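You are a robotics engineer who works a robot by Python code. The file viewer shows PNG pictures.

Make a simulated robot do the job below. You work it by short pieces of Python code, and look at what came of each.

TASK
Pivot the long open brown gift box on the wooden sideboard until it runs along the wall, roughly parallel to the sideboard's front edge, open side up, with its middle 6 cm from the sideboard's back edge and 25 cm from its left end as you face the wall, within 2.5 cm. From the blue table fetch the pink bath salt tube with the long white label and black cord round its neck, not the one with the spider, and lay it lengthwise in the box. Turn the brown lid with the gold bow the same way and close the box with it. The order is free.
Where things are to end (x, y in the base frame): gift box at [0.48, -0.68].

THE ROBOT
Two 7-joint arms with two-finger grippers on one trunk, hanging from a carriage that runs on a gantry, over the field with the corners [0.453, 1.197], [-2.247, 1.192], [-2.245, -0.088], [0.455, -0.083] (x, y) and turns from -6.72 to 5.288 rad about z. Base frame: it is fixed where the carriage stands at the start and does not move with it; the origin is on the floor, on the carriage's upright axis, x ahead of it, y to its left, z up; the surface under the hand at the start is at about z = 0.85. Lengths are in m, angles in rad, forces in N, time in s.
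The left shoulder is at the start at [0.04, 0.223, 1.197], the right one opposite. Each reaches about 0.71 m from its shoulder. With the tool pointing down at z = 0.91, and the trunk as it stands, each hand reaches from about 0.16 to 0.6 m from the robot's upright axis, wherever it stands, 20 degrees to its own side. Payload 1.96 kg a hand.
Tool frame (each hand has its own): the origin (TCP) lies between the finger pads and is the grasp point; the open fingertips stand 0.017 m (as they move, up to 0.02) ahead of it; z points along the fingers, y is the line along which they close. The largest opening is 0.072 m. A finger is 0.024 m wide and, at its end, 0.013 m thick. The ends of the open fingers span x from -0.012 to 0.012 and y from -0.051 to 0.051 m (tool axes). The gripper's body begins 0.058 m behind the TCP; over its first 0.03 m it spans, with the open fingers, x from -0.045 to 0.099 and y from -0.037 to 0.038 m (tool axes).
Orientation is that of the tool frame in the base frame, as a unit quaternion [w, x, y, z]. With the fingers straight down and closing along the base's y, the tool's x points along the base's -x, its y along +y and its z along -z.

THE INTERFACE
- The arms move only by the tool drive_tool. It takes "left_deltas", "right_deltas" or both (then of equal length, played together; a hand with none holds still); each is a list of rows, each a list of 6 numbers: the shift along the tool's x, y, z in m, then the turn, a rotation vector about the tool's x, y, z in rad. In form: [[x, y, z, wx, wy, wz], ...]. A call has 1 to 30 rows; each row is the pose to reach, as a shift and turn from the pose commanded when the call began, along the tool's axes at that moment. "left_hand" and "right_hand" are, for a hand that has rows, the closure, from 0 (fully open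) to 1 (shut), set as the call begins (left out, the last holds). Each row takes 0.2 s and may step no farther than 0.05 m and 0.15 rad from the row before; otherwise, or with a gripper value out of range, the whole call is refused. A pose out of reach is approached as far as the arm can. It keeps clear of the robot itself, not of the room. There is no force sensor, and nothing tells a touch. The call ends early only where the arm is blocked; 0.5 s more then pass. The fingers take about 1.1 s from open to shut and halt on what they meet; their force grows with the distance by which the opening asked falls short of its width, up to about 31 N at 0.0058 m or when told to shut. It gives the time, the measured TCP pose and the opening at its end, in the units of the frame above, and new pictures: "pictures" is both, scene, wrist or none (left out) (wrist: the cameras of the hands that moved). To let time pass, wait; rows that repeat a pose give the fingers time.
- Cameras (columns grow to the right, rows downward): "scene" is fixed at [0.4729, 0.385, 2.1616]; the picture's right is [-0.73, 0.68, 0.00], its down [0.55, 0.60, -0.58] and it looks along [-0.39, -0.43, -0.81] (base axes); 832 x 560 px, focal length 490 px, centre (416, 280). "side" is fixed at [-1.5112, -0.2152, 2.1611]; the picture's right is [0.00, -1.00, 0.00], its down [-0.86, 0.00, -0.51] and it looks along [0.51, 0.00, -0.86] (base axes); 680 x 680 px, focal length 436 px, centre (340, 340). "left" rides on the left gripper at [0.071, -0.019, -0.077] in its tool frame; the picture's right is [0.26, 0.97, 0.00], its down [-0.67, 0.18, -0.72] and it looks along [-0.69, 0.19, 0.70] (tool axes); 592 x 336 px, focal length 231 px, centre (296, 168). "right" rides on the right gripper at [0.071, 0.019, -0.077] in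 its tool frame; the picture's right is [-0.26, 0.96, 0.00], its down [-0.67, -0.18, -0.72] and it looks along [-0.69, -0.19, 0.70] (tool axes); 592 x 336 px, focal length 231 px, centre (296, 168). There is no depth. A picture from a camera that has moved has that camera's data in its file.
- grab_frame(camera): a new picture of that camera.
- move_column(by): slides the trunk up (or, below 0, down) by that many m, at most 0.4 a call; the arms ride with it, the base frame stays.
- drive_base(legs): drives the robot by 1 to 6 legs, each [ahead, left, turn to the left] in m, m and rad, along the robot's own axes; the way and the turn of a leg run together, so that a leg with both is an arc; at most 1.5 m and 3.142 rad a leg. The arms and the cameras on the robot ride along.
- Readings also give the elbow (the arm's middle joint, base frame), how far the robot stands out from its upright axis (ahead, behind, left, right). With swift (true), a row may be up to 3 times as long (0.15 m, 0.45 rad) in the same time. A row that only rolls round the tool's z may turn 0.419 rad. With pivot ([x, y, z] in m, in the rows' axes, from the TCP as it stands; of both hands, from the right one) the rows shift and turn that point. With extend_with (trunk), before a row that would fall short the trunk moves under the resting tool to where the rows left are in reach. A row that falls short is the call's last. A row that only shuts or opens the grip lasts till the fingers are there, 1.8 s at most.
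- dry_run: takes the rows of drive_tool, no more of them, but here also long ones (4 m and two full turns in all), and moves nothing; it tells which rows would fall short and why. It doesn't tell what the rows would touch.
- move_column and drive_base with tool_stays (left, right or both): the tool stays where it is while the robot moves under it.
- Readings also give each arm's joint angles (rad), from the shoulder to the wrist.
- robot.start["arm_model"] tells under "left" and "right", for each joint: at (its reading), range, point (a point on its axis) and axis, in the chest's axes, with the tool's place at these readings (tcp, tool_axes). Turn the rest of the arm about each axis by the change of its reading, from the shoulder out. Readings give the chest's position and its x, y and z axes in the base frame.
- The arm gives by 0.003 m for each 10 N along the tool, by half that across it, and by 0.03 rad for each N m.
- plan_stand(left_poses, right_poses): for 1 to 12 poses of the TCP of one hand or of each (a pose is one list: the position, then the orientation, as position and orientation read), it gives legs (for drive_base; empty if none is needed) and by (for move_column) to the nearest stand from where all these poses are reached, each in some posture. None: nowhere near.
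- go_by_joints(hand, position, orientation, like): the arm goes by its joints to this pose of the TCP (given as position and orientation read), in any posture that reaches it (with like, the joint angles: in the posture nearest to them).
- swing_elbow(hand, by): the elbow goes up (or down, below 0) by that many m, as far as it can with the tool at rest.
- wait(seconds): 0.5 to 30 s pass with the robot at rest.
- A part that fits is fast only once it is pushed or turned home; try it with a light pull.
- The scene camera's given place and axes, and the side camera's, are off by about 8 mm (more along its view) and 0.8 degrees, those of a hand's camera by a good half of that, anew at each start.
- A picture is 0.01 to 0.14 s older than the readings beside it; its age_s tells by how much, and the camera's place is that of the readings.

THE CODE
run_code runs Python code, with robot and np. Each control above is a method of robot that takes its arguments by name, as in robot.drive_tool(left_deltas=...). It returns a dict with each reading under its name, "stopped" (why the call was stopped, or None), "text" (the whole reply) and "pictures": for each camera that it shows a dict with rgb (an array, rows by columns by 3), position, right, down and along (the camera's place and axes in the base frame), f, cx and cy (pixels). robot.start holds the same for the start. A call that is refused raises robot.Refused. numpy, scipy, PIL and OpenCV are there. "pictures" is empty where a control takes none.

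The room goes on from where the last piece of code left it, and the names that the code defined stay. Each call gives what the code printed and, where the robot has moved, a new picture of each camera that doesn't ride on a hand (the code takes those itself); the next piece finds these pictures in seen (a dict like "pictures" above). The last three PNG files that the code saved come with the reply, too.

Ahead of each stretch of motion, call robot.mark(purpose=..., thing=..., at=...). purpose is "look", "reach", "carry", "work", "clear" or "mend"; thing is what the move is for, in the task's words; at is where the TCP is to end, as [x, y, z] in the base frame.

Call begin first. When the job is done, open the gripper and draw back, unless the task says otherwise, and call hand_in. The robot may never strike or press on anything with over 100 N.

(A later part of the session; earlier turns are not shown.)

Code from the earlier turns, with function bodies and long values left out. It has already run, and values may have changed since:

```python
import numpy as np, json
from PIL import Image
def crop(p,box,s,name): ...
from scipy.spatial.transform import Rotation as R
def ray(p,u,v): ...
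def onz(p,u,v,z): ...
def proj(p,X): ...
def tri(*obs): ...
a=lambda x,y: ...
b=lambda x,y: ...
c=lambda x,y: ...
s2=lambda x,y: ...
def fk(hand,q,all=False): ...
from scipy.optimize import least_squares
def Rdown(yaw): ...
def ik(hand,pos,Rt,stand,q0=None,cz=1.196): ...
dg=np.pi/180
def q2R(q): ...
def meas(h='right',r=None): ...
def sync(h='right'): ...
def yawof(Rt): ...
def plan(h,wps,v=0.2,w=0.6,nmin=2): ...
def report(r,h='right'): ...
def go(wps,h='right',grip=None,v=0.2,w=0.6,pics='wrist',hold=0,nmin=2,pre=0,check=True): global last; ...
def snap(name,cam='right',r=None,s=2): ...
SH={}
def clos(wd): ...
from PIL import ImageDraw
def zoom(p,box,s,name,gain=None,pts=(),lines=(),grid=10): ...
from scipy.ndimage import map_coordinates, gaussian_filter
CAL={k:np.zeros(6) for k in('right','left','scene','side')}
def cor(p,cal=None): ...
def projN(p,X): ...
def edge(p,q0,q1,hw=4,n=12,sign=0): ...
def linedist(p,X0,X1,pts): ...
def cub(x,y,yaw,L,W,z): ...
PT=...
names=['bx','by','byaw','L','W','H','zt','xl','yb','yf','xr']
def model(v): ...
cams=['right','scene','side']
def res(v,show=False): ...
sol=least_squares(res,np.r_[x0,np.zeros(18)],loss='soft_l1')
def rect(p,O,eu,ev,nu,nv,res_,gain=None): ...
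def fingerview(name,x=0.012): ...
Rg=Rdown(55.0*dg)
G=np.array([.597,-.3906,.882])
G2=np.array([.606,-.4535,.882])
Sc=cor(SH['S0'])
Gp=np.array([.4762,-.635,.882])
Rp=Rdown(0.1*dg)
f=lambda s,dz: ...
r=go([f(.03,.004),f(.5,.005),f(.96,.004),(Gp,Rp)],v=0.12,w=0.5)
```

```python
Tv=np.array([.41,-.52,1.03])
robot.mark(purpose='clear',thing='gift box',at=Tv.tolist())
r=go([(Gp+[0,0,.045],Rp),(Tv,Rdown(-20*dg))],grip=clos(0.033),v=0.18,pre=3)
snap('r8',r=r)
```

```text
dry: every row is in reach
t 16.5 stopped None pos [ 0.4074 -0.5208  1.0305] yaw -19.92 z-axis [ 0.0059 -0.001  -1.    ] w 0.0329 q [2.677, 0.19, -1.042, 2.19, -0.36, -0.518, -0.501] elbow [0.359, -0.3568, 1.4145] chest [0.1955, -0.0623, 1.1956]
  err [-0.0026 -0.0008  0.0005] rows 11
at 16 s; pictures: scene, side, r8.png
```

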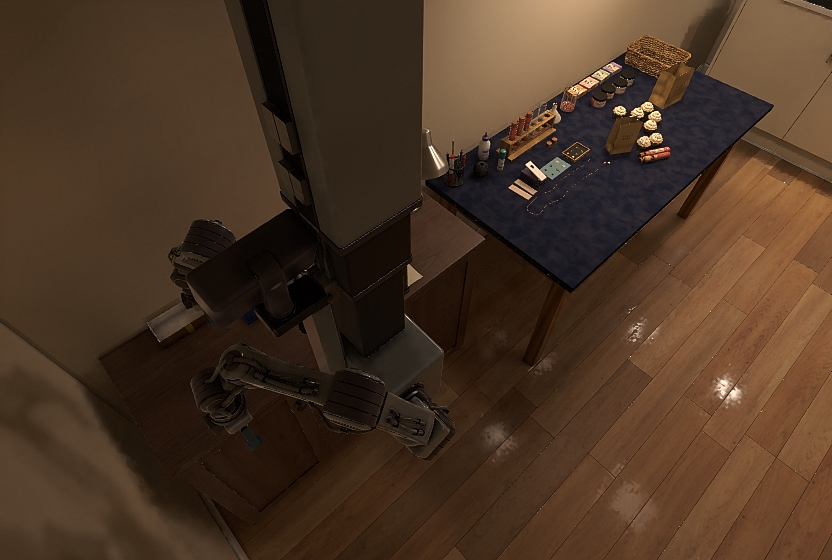

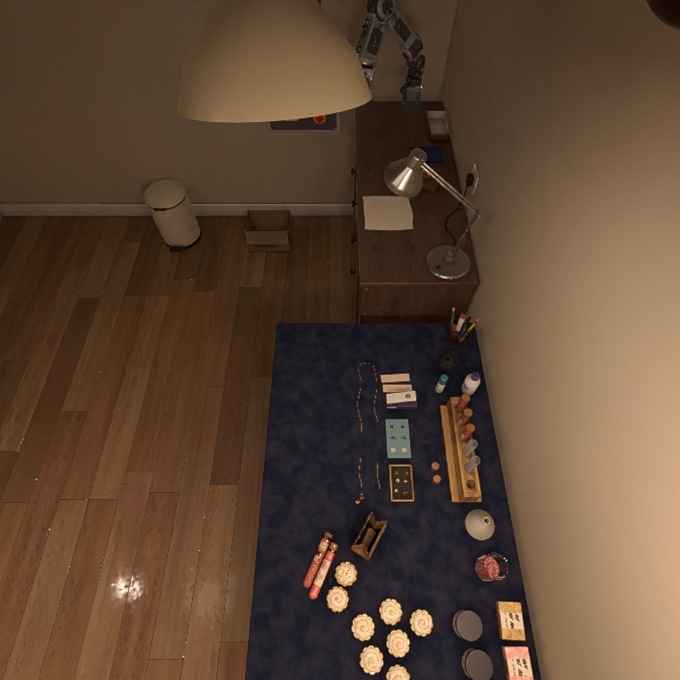

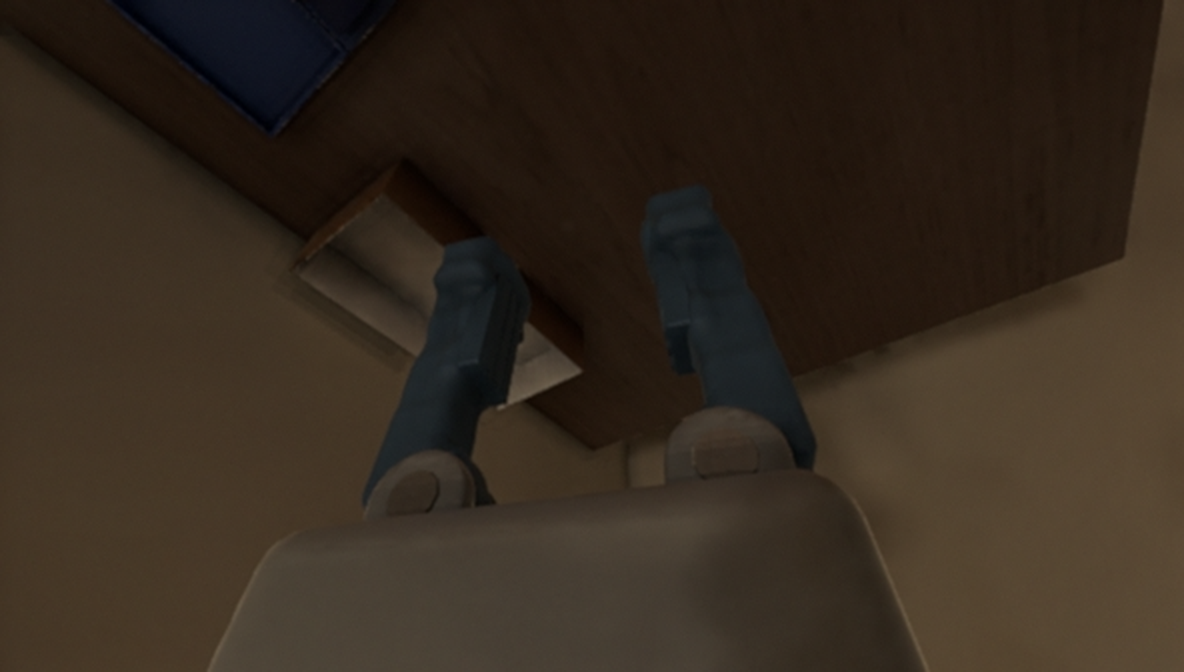

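```python
p=cor(SH['r8'])
cs=[onz(p,*q,.8894) for q in [(192.5,97),(146,135.5),(249.5,205),(291,186)]];print(cs,np.mean(cs,0))
print('BL',onz(p,297,225,.848),'FL',onz(p,562.5,129,.848))
def avg(cam,n=6):
    ps=[robot.grab_frame(camera=cam)['pictures'][cam] for i in range(n)]
    return dict(ps[-1],rgb=np.mean([q['rgb'] for q in ps],0),cam=cam)
SH['D2']=avg('side');SH['S2']=avg('scene')
Dc=cor(SH['D2']);Sc=cor(SH['S2'])
print('tube bottom',tri((Sc,*s2(690,412)),(Dc,*c(266,848))))
print('tube cork',tri((Sc,*s2(505,448)),(Dc,*c(430,450))))
print('table corner',tri((Sc,571,289),(Dc,277,323)))
def topview(p,cx,cy,z,yaw,wu,wv,res_,name,gain=None,grid=.01,lab=2):
    eu=np.array([np.cos(yaw),np.sin(yaw),0]);ev=np.array([np.sin(yaw),-np.cos(yaw),0])
    nu,nv=int(wu/res_),int(wv/res_)
    im=Image.fromarray(rect(p,np.array([cx,cy,z])-eu*wu/2-ev*wv/2,eu,ev,nu,nv,res_,gain));d=ImageDraw.Draw(im)
    for i in range(-int(wu/2/grid),int(wu/2/grid)+1):
        for j in range(-int(wv/2/grid),int(wv/2/grid)+1):
            x=nu/2+i*grid/res_;y=nv/2-j*grid/res_
            d.ellipse([x-1,y-1,x+1,y+1],fill='lime' if i==0 or j==0 else 'cyan')
            if j==0 and i%lab==0: d.text((x,2),str(round(i*grid*1000)),fill='cyan')
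            if i==0 and j%lab==0: d.text((2,y),str(round(j*grid*1000)),fill='cyan')
    if name: im.save(name)
    return im
topview(Dc,-1.435,-.16,.75,-22*dg,.30,.22,.00025,'a.png')
```

```text
[array([ 0.3862, -0.6351,  0.8894]), array([ 0.3859, -0.7224,  0.8894]), array([ 0.5627, -0.7208,  0.8894]), array([ 0.5628, -0.6365,  0.8894])] [ 0.4744 -0.6787  0.8894]
BL [ 0.7185 -0.7338  0.848 ] FL [ 0.7226 -0.283   0.848 ]
tube bottom (array([-1.5033, -0.1333,  0.7409]), [0.0013, 0.0013])
tube cork (array([-1.377 , -0.1896,  0.75  ]), [0.0014, 0.0014])
table corner (array([-0.5864,  0.0356,  0.7397]), [0.003, 0.003])
at 16 s; pictures: a.png
```

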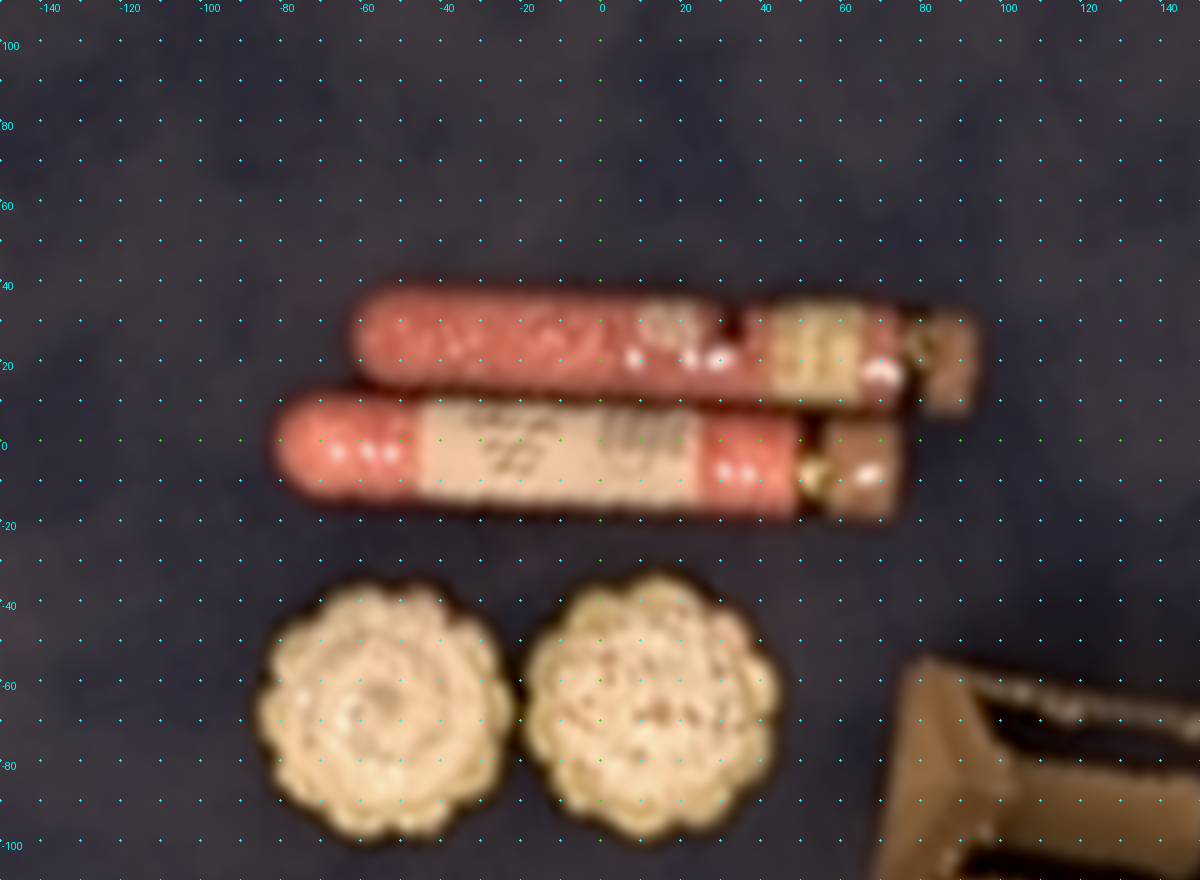

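```python
def padview(name,y):
    p=cor(SH[name]);T,Rt=p['tcp']
    im=Image.fromarray(rect(p,T+Rt@[-.03,y,-.04],Rt[:,0],Rt[:,2],600,700,.0001,gain=4));d=ImageDraw.Draw(im)
    for x in range(-20,30,10): d.line([((x+30)*10,0),((x+30)*10,700)],fill=(0,255,255) if x==0 else (90,140,140));d.text(((x+30)*10+2,0),str(x),fill='cyan')
    for z in range(-30,30,10): d.line([(0,(z+40)*10),(600,(z+40)*10)],fill=(0,255,255) if z==0 else (90,140,140));d.text((0,(z+40)*10),str(z),fill='cyan')
    return im
padview('r2',-.0168).save('a.png')
zoom(SH['r2'],(170,80,420,270),5,'b.png',gain=3.5)
zoom(SH['r0'],(170,80,420,270),5,'c.png',gain=2)
```

```text
at 16 s; pictures: a.png, b.png, c.png
```

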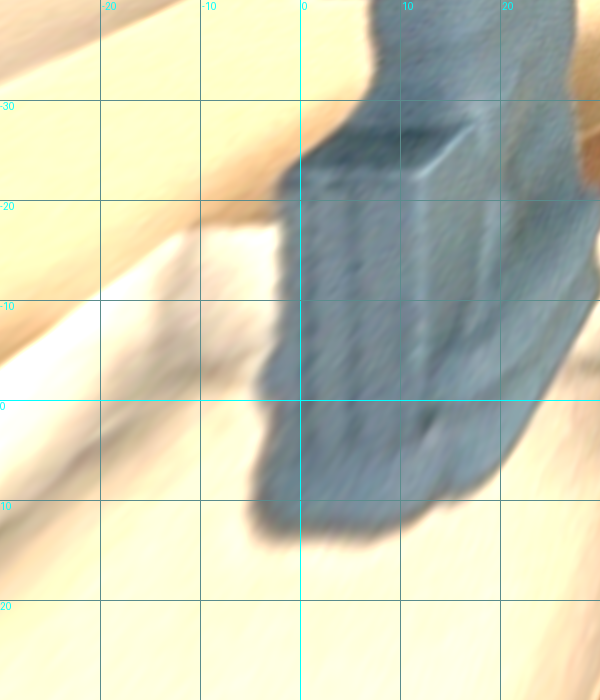

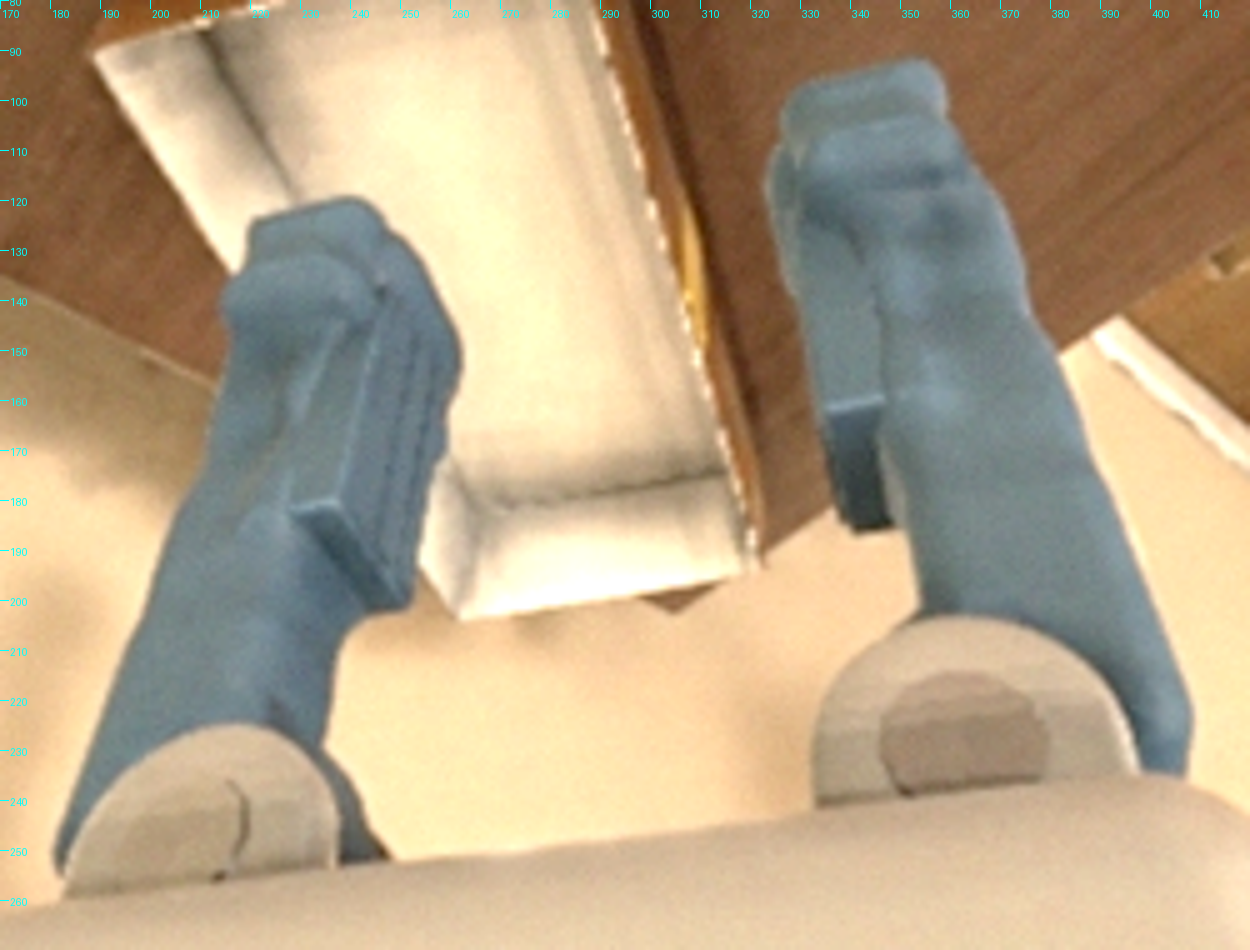

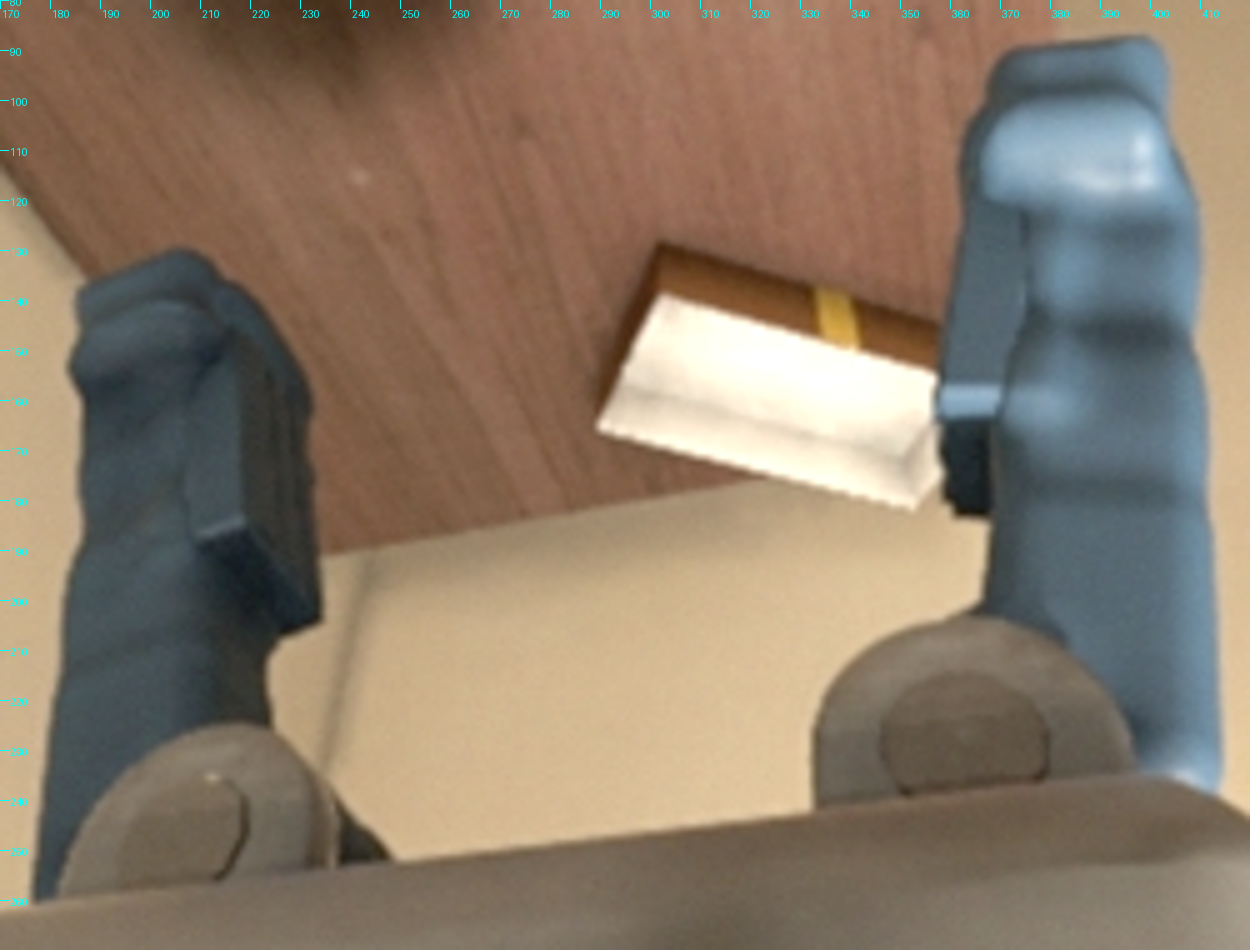

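```python
st=(-1.785,0.35,0)
for p_ in [(-1.508,-.133,.757),(-1.58,-.105,.757),(-1.55,-.115,.85)]:
    q,e,m,el=ik('right',p_,Rdown(-23.5*dg),st);print(q.round(2),round(e,4),round(m,2),el.round(2))
robot.mark(purpose='reach',thing='pink bath salt tube with the long white label',at=[-1.508,-.133,.76])
last=robot.drive_base(legs=[[-0.5,0.40,0],[-1.485,0,0]]); print(last['text']); sync()
snap('t0')
```

```text
[ 1.63  0.64 -0.35  1.41 -0.32 -0.2  -0.17] 0.0 1.04 [-1.54 -0.03  1.18]
[ 1.68  0.66 -0.42  1.71 -0.35  0.05 -0.31] 0.0 0.8 [-1.55 -0.04  1.19]
[ 2.    0.48 -0.71  1.88 -0.47 -0.1  -0.26] 0.0 0.63 [-1.53 -0.01  1.27]
time: 26.9
left_position: [-1.4429, 0.338, 1.2059]
left_orientation: [0.001, 0.014, 1.0, 0.0]
left_width: 0.072
left_joint angles: [2.752, -0.134, 1.056, 1.513, 0.838, -1.201, 0.237]
left_elbow: [-1.5973, 0.5375, 1.426]
right_position: [-1.5479, -0.0857, 1.0291]
right_orientation: [0.002, 0.181, 0.983, 0.001]
right_width: 0.0329
right_joint angles: [2.676, 0.194, -1.04, 2.187, -0.361, -0.522, -0.501]
right_elbow: [-1.5961, 0.078, 1.4114]
trunk travel left (down, up): [-0.6, 0.24]
robot x, y, heading: [-1.7509, 0.3792, -0.024]
stands out: [0.355, 0.094, 0.28, 0.506]
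chest position: [-1.7507, 0.3775, 1.1977]
chest axes: [[0.9996, -0.027, 0.0002], [0.027, 0.9996, 0.0], [-0.0002, 0.0, 1.0]]
at 27 s; pictures: scene, side, t0.png
```

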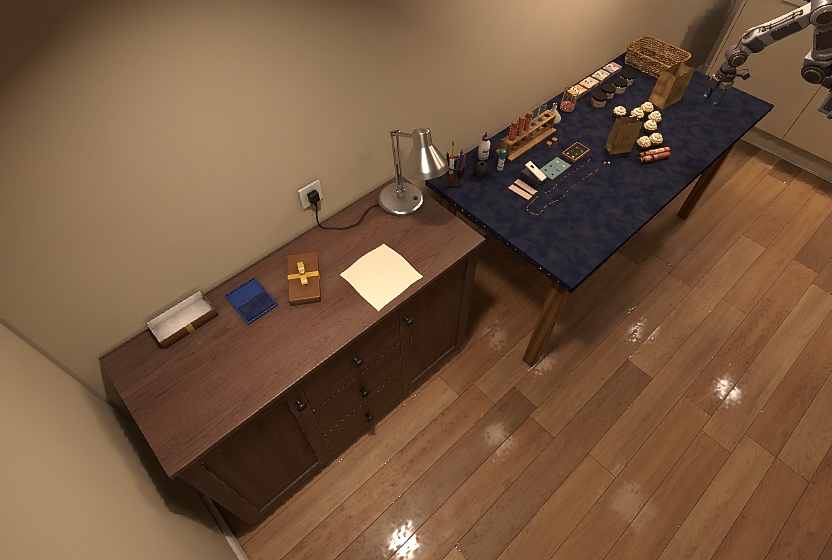

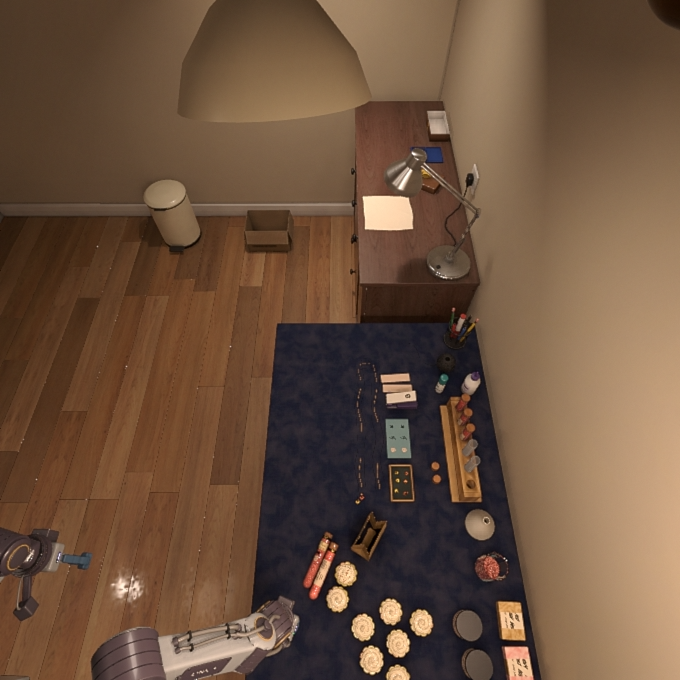

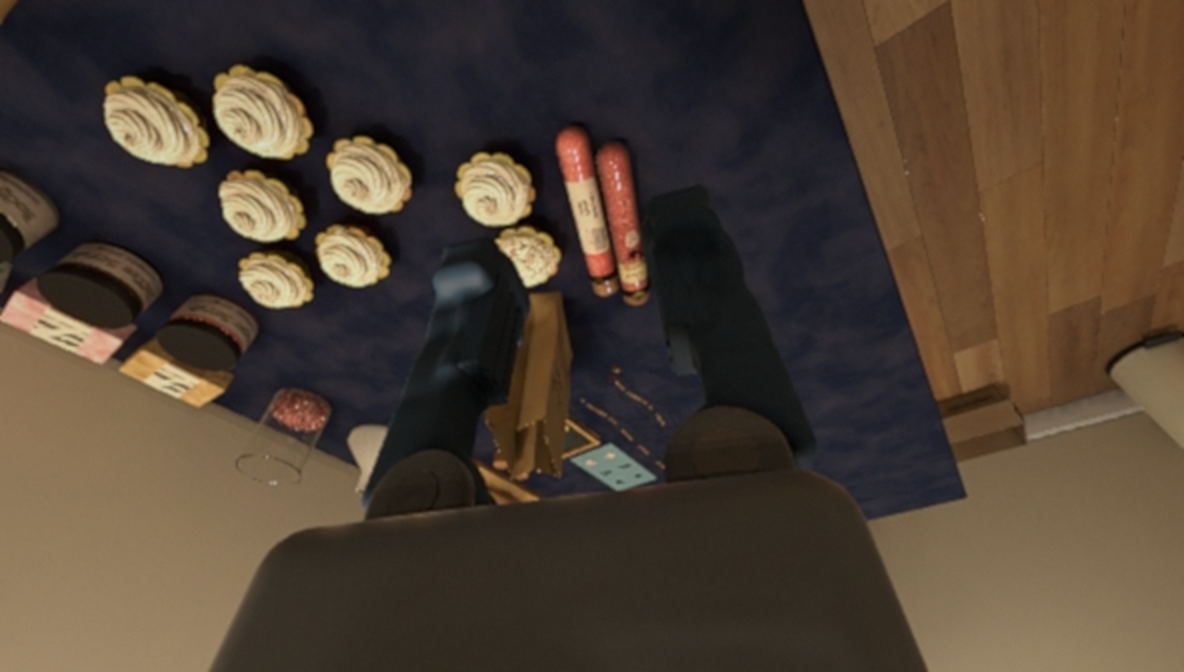

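```python
SH['S3']=avg('scene');SH['D3']=avg('side')
p=cor(SH['t0'])
print(tri((p,286,72),(cor(SH['D2']),*c(266,848)),(cor(SH['S2']),*s2(690,412))))
topview(p,-1.435,-.16,.75,-22*dg,.30,.22,.00025,'a.png')
ty=-24*dg;eu=np.array([np.cos(ty),np.sin(ty),0]);ev=np.array([-np.sin(ty),np.cos(ty),0])
tip=np.array([-1.5118,-.1311,0])
r=go([(tip-eu*.03+[0,0,.80],Rdown(ty))],v=0.2)
snap('t1',r=r)
```

```text
(array([-1.496 , -0.1348,  0.7504]), [0.0083, 0.007, 0.006])
dry: every row is in reach
t 29.0 stopped None pos [-1.5379 -0.1197  0.8006] yaw -23.9 z-axis [ 0.  0. -1.] w 0.0329 q [1.901, 0.735, -0.503, 1.686, -0.271, -0.133, -0.403] elbow [-1.5402, -0.0365, 1.2335] chest [-1.7511, 0.3775, 1.1977]
  err [ 0.0013 -0.0008  0.0006] rows 8
at 29 s; pictures: scene, side, a.png, t1.png
```

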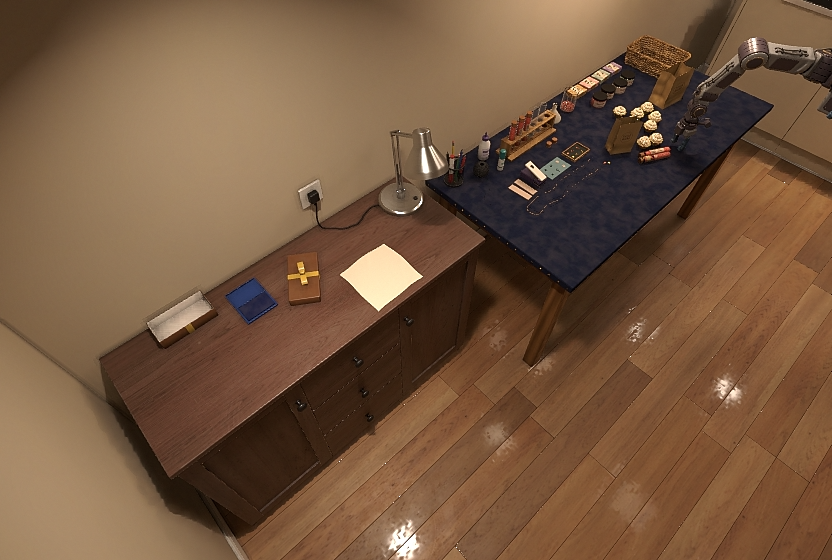

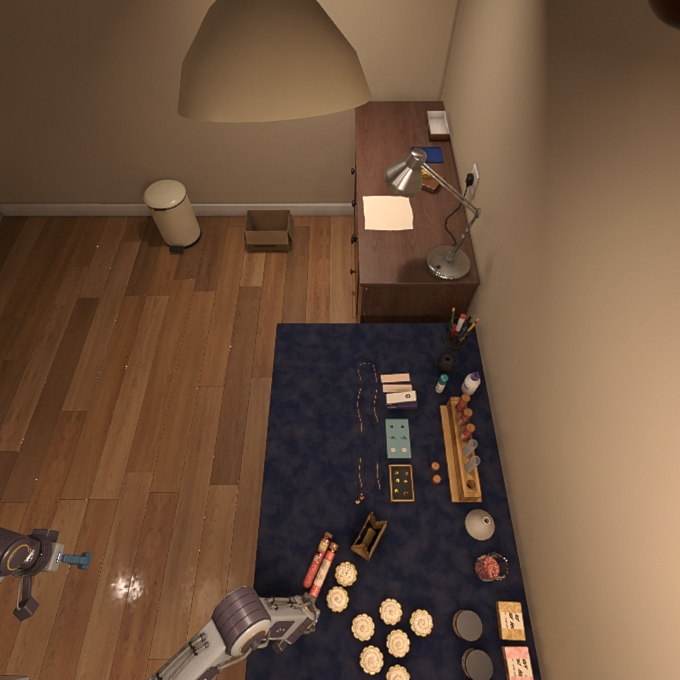

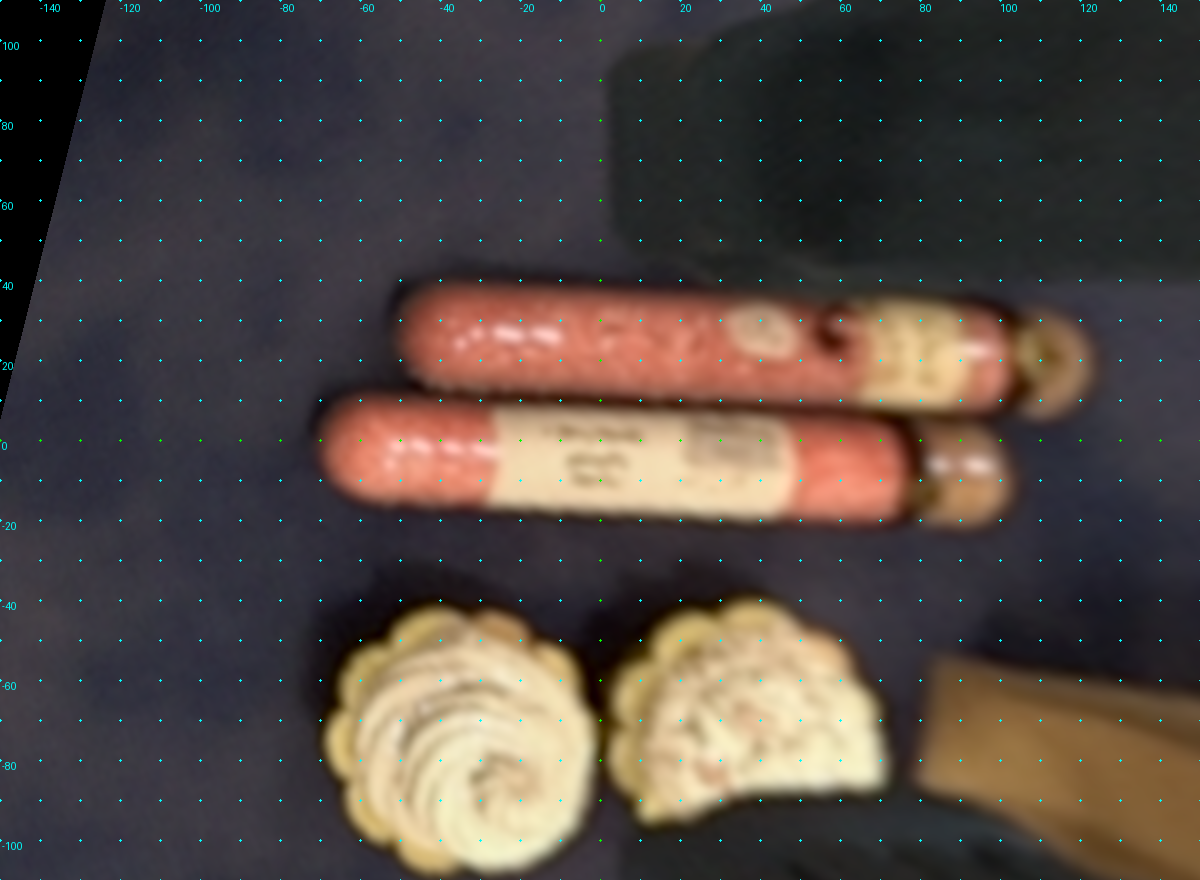

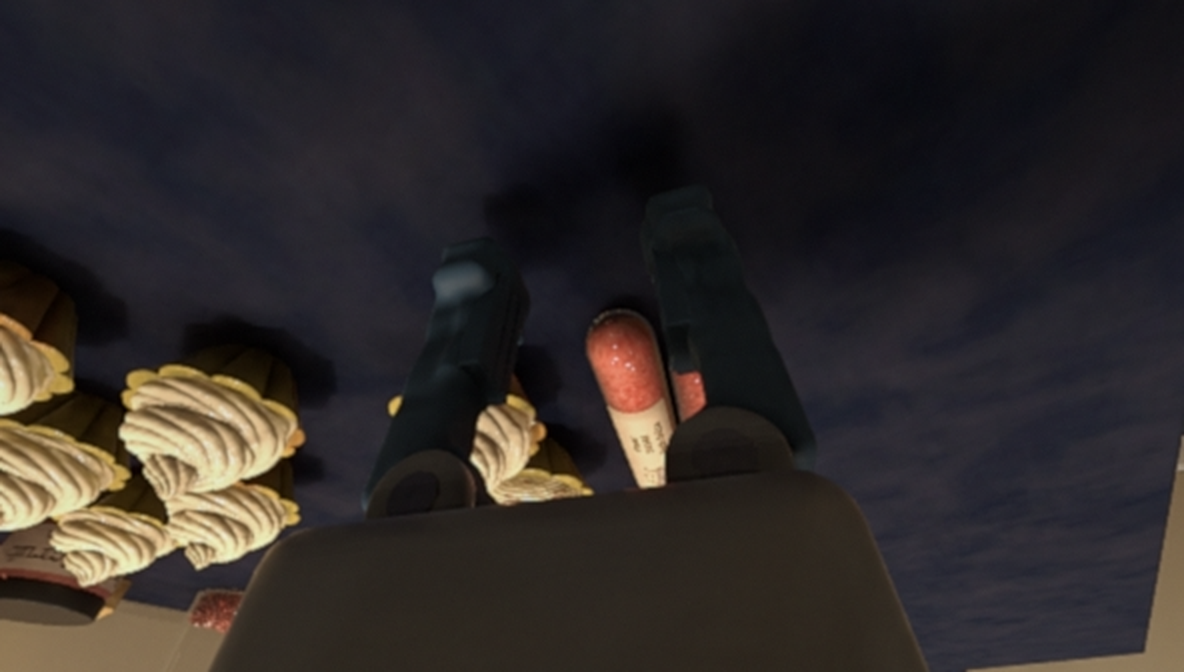

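```python
SH['t1']=dict(avg('right'),tcp=meas(),name='t1')
zoom(SH['t1'],(220,130,380,260),7,'a.png',gain=2)
zoom(SH['t0'],(215,50,345,160),9,'b.png',gain=1.3)
zoom(SH['t1'],(0,120,220,320),5,'c.png',gain=1.6)
```

```text
at 29 s; pictures: a.png, b.png, c.png
```

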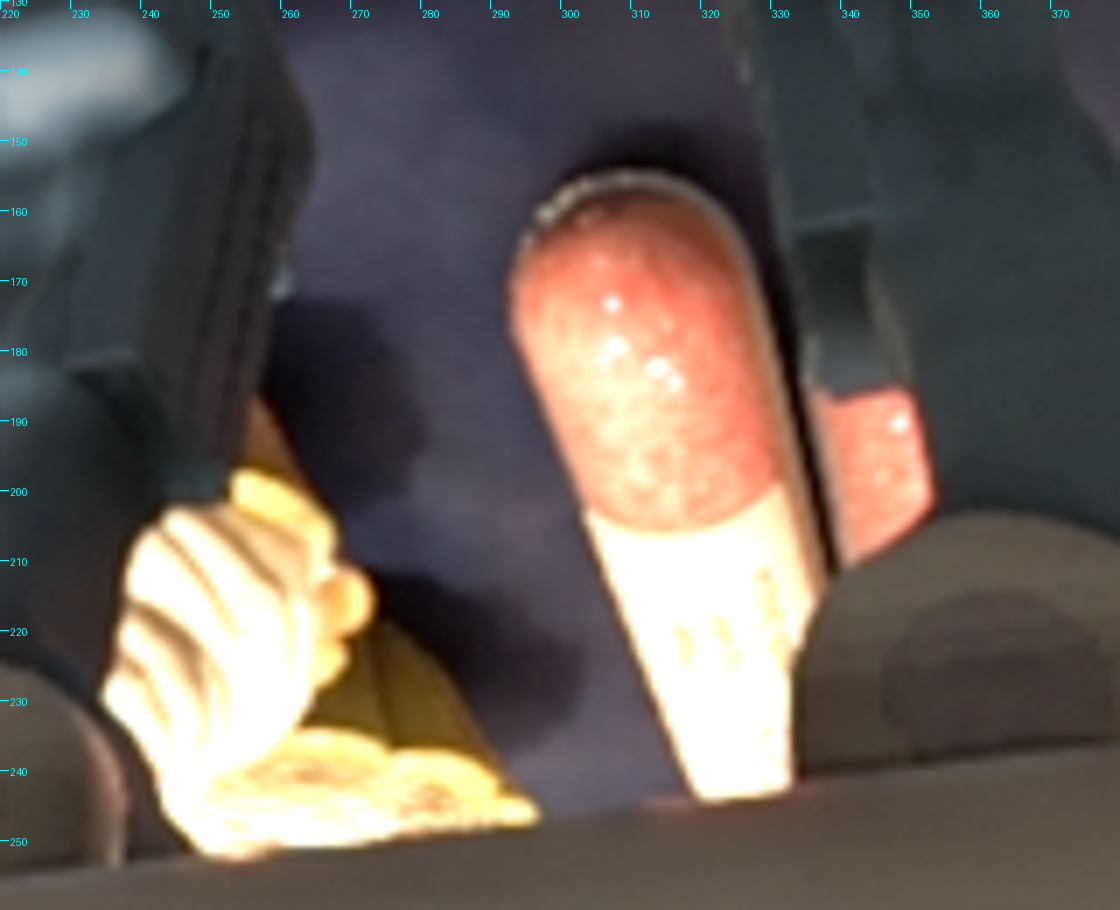

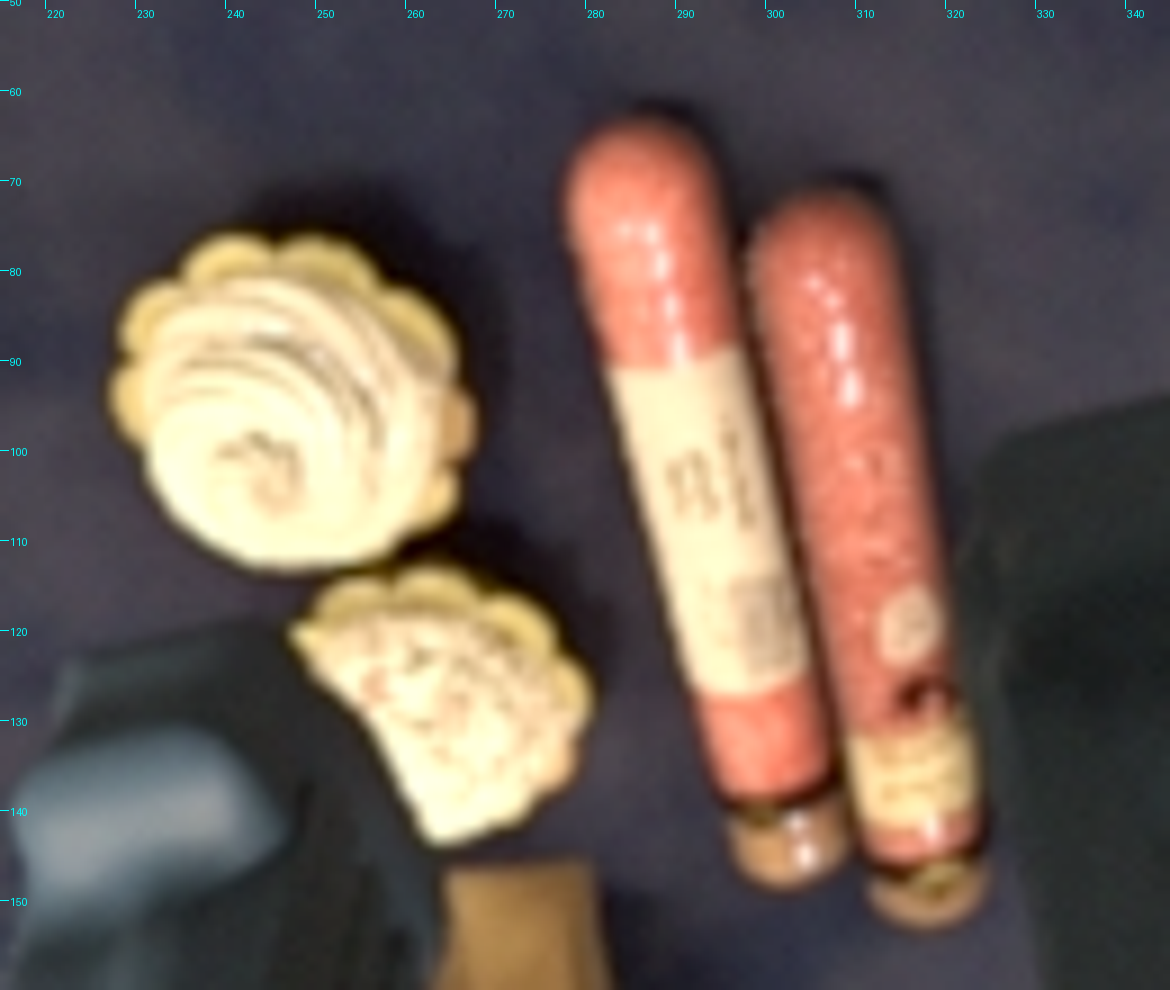

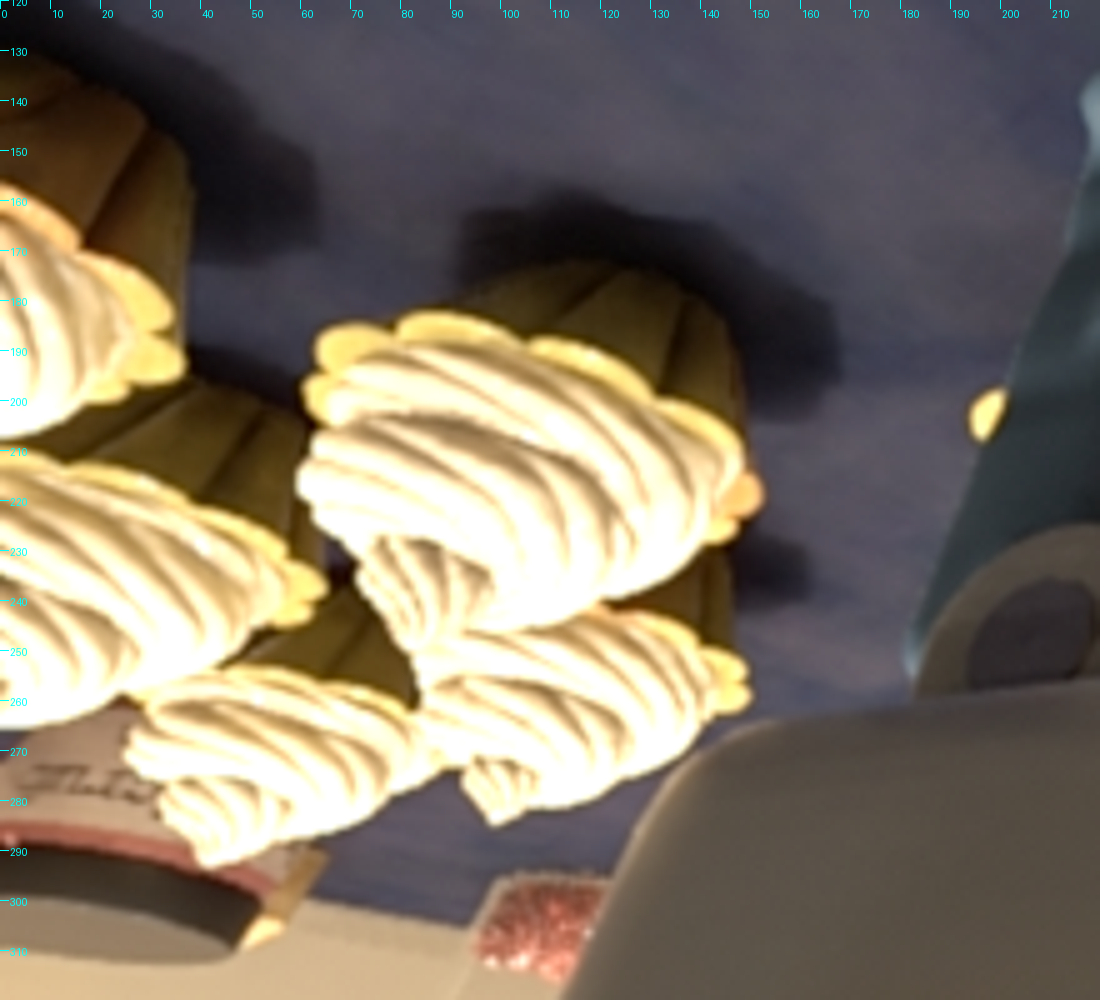

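```python
PT+= [('r4','FL',295.5,244),('r8','FL',562.5,129),('r8','BL',297,225)]
FP={'sph':[('t1',310.3,171.7),('t0',286.3,71.6),('D2',*c(268,845)),('S2',*s2(688,412))],
    'pet':[('t1',268.3,215.5),('t0',265,97)],
    'tc':[('t0',483.3,248),('D2',277,323),('S2',571,288.5)],
    'cork':[('t0',302.3,143),('D2',*c(430,450)),('S2',*s2(505,448))],
    'spider':[('t0',317,127),('D2',*c(306,505))],
    'seal':[('t0',316,119.5),('D2',*c(288,548))]}
# finger symmetry: the same corner on both fingers (pad top corner, pivot disc centre)
SYM=[('r2',(237.3,180.3),(335,161)),('r0',(218.3,185.6),(357.6,158.8)),('r2',(220.2,123.5),(357.5,92.5)),('r0',(185.3,137.8),(402,87.5))]
fk_=list(FP)
fp0=np.array([tri(*[(cor(SH[i]),u,v) for i,u,v in FP[k]])[0] for k in fk_])
nb=len(names)+18
def res2(v,show=False):
    o=list(res(v[:nb]))
    cal={k:v[len(names)+6*i:len(names)+6*i+6] for i,k in enumerate(cams)}
    for j,k in enumerate(fk_):
        X=v[nb+3*j:nb+3*j+3]
        for i,u,w in FP[k]:
            e=projN(cor(SH[i],cal),X)[0]-[u,w];o+=list(e/.6)
            if show: print(k,i,e.round(1),X)
    for j,(i,ql,qr) in enumerate(SYM):
        Xt=v[nb+3*len(fk_)+3*j:][:3];T,Rt=SH[i]['tcp'];pc=cor(SH[i],cal)
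        e=np.r_[projN(pc,T+Rt@(Xt*[1,-1,1]))[0]-ql,projN(pc,T+Rt@Xt)[0]-qr];o+=list(e/1.2)
        if show: print('sym',i,e.round(1),Xt)
    return np.array(o)
sol2=least_squares(res2,np.r_[sol.x,fp0.ravel(),[.007,.02,-.018,.007,.03,-.018,.009,.035,.02,.009,.051,.017]],loss='soft_l1');res2(sol2.x,True)
sd=np.sqrt(np.diag(np.linalg.inv(sol2.jac.T@sol2.jac)))
for n,v,s_ in zip(names,sol2.x,sd): print(n,round(v,4),round(s_,4))
for i,k in enumerate(cams): print(k,sol2.x[len(names)+6*i:len(names)+6*i+6],sd[len(names)+6*i:len(names)+6*i+6])
print(sd[nb:nb+3])
for n in['r0','r1','r2','r3','r4','r8','t0','t1']:
    T,Rt=SH[n]['tcp'];p=SH[n];print(n,Rt.T@(p['position']-T),Rt.T@p['along'],Rt.T@p['right'])
```

```text
sph t1 [ 0.3 -0.1] [-1.4982 -0.1361  0.7704]
sph t0 [-1.4  0.2] [-1.4982 -0.1361  0.7704]
sph D2 [-0.2 -0.1] [-1.4982 -0.1361  0.7704]
sph S2 [-0.1 -0.5] [-1.4982 -0.1361  0.7704]
pet t1 [0.3 0. ] [-1.4911 -0.1822  0.7839]
pet t0 [-1.1 -0. ] [-1.4911 -0.1822  0.7839]
tc t0 [-0.2  0.7] [-0.5934  0.033   0.7504]
tc D2 [0.5 0.3] [-0.5934  0.033   0.7504]
tc S2 [0.6 0.9] [-0.5934  0.033   0.7504]
cork t0 [ 0. -0.] [-1.3756 -0.191   0.7753]
cork D2 [-0.1 -0. ] [-1.3756 -0.191   0.7753]
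cork S2 [-0.1 -0.1] [-1.3756 -0.191   0.7753]
spider t0 [0. 0.] [-1.394  -0.1473  0.7816]
spider D2 [0. 0.] [-1.394  -0.1473  0.7816]
seal t0 [-0.1 -0. ] [-1.4075 -0.1409  0.7807]
seal D2 [-0.1 -0.1] [-1.4075 -0.1409  0.7807]
sym r2 [-0.1 -0.5  0.1  0.5] [ 0.0062  0.0213 -0.0137]
sym r0 [-0.1 -0.3  0.   0.3] [ 0.0044  0.0316 -0.0116]
sym r2 [ 0.2  1.1 -0.2 -0.9] [0.0105 0.0376 0.0271]
sym r0 [ 0.2  0.8 -0.1 -0.6] [0.0097 0.0595 0.0254]
bx 0.6315 0.001
by -0.4169 0.0009
byaw 0.9608 0.0043
L 0.178 0.0011
W 0.0888 0.0007
H 0.0435 0.001
zt 0.846 0.0031
xl 0.7214 0.001
yb -0.7404 0.0011
yf -0.2839 0.0011
xr -0.4765 0.0033
right [ 0.004  -0.0001 -0.0018 -0.0025 -0.0053  0.0001] [0.0012 0.0023 0.0023 0.0021 0.0026 0.0012]
scene [-0.0011 -0.0015 -0.0078  0.0065 -0.0011 -0.0043] [0.005  0.0057 0.0038 0.0034 0.0026 0.0018]
side [-0.0025 -0.0014  0.0024 -0.0023 -0.0029 -0.0003] [0.0055 0.0052 0.0036 0.0025 0.0035 0.0021]
[0.0014 0.0015 0.0034]
r0 [ 0.0734  0.0207 -0.0783] [-0.6917 -0.1883  0.6972] [-0.2633  0.9647 -0.0006]
r1 [ 0.073   0.019  -0.0787] [-0.6898 -0.1859  0.6998] [-0.2619  0.9651 -0.0017]
r2 [ 0.0719  0.0194 -0.0784] [-0.6918 -0.188   0.6972] [-0.261   0.9654  0.0014]
r3 [ 0.0713  0.0188 -0.0791] [-0.6918 -0.1864  0.6977] [-0.26    0.9656  0.0002]
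r4 [ 0.0713  0.0188 -0.0791] [-0.6918 -0.1866  0.6976] [-0.2601  0.9656  0.0004]
r8 [ 0.0714  0.0174 -0.0785] [-0.6907 -0.185   0.6991] [-0.2598  0.9657 -0.0011]
t0 [ 0.071   0.0207 -0.0783] [-0.69   -0.186   0.6994] [-0.2608  0.9654 -0.0006]
t1 [ 0.0721  0.0191 -0.0791] [-0.6891 -0.1902  0.6994] [-0.2649  0.9644  0.0014]
at 29 s; pictures: none, as the robot has not moved
```

```python
for i,k in enumerate(cams): CAL[k]=sol2.x[len(names)+6*i:len(names)+6*i+6].copy()
# average the mount over all pictures, and blend the two pose readings of each picture
hs=[n for n in SH if SH[n]['cam']=='right']
Pm=np.mean([SH[n]['tcp'][1].T@(SH[n]['position']-SH[n]['tcp'][0]) for n in hs],0)
Rm=R.from_matrix([SH[n]['tcp'][1].T@np.array([SH[n]['right'],SH[n]['down'],SH[n]['along']]).T for n in hs]).mean().as_matrix()
print(Pm,Rm.T)
p0,p1=cor(SH['t0']),cor(SH['t1'])
def patch(p,z,dx=0,dy=0):
    im=rect(p,[-1.575+dx,-0.01+dy,z],[1,0,0],[0,-1,0],50,75,.001,gain=3).astype(float).mean(2)
    im=np.log(im+5);return gaussian_filter(im,1.5)-gaussian_filter(im,8)
for z in np.arange(.735,.775,.003):
    A=patch(p1,z);best=max((np.corrcoef(A.ravel(),patch(p0,z,0,dy).ravel())[0,1],dy) for dy in np.arange(-.004,.0041,.001))
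    print(round(z,3),np.round(best,3))
ims=[topview(p,-1.51,-.13,.756,0,.2,.3,.0004,None,gain=3) for p in (p0,p1)]
W=Image.new('RGB',(1000,750));W.paste(ims[0],(0,0));W.paste(ims[1],(500,0));W.save('a.png')
```

```text
[ 0.0719  0.0194 -0.0786] [[-0.2615  0.9652  0.0005]
 [-0.6742 -0.1823 -0.7157]
 [-0.6908 -0.1875  0.6984]]
0.735 [-0.119 -0.004]
0.738 [-0.116 -0.004]
0.741 [-0.113 -0.004]
0.744 [-0.11  -0.004]
0.747 [-0.107 -0.004]
0.75 [-0.105 -0.004]
0.753 [-0.104 -0.004]
0.756 [-0.102 -0.004]
0.759 [-0.1   -0.004]
0.762 [-0.099 -0.004]
0.765 [-0.099 -0.004]
0.768 [-0.097 -0.004]
0.771 [-0.097 -0.004]
0.774 [-0.092 -0.004]
at 29 s; pictures: a.png
```

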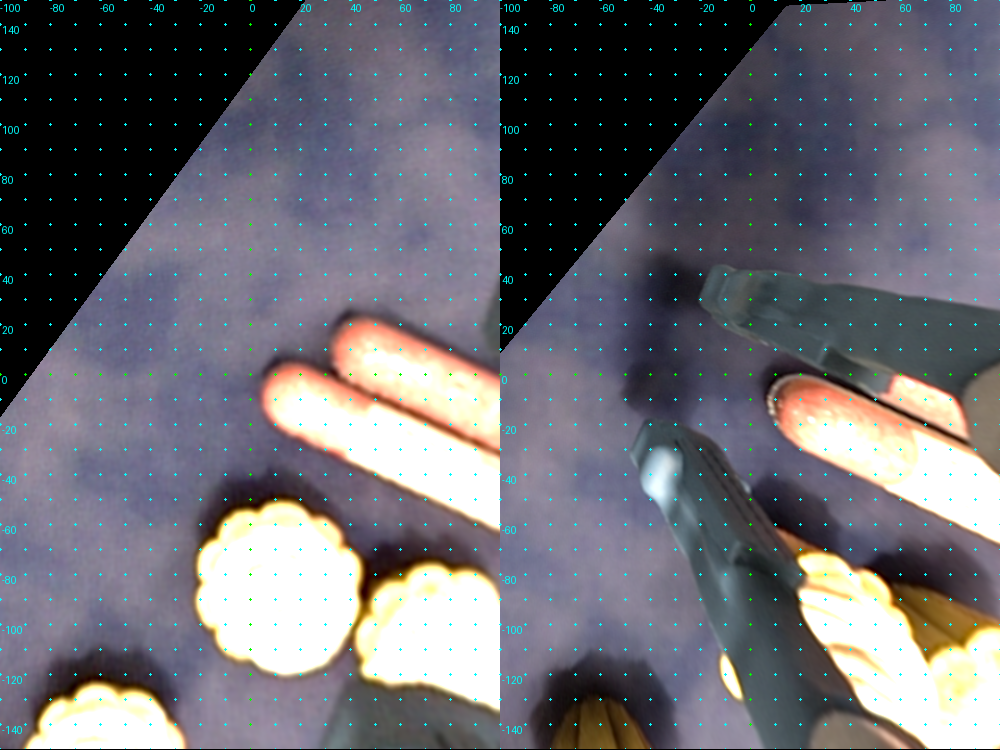

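```python
def patch(p,z,x,y,nx,ny):
    im=rect(p,[x,y,z],[1,0,0],[0,-1,0],nx,ny,.001,gain=3).astype(float).mean(2)
    im=np.log(im+5);return (gaussian_filter(im,2)-gaussian_filter(im,9))[5:-5,5:-5]
for (x,y,nx,ny) in [(-1.485,0.02,100,90),(-1.595,-0.17,50,60)]:
  for z in np.arange(.741,.772,.003):
    A=patch(p1,z,x,y,nx,ny);best=max((np.corrcoef(A.ravel(),patch(p0,z,x,y+dy,nx,ny).ravel())[0,1],dy) for dy in np.arange(-.004,.0041,.001))
    print(round(z,3),np.round(best,3))
zoom(SH['t0'],(40,20,220,165),6,'a.png',gain=1.1)
zoom(SH['t1'],(0,140,170,310),6,'b.png',gain=1.1)
```

```text
0.741 [ 0.148 -0.004]
0.744 [ 0.268 -0.003]
0.747 [ 0.415 -0.001]
0.75 [0.604 0.   ]
0.753 [0.807 0.001]
0.756 [0.736 0.002]
0.759 [0.273 0.002]
0.762 [0.072 0.002]
0.765 [0.03  0.002]
0.768 [0.059 0.002]
0.771 [0.107 0.003]
0.741 [0.666 0.004]
0.744 [0.692 0.004]
0.747 [0.699 0.004]
0.75 [0.702 0.004]
0.753 [0.703 0.004]
0.756 [0.733 0.003]
0.759 [0.789 0.002]
0.762 [0.841 0.001]
0.765 [ 0.881 -0.002]
0.768 [ 0.801 -0.004]
0.771 [ 0.71  -0.004]
at 29 s; pictures: a.png, b.png
```

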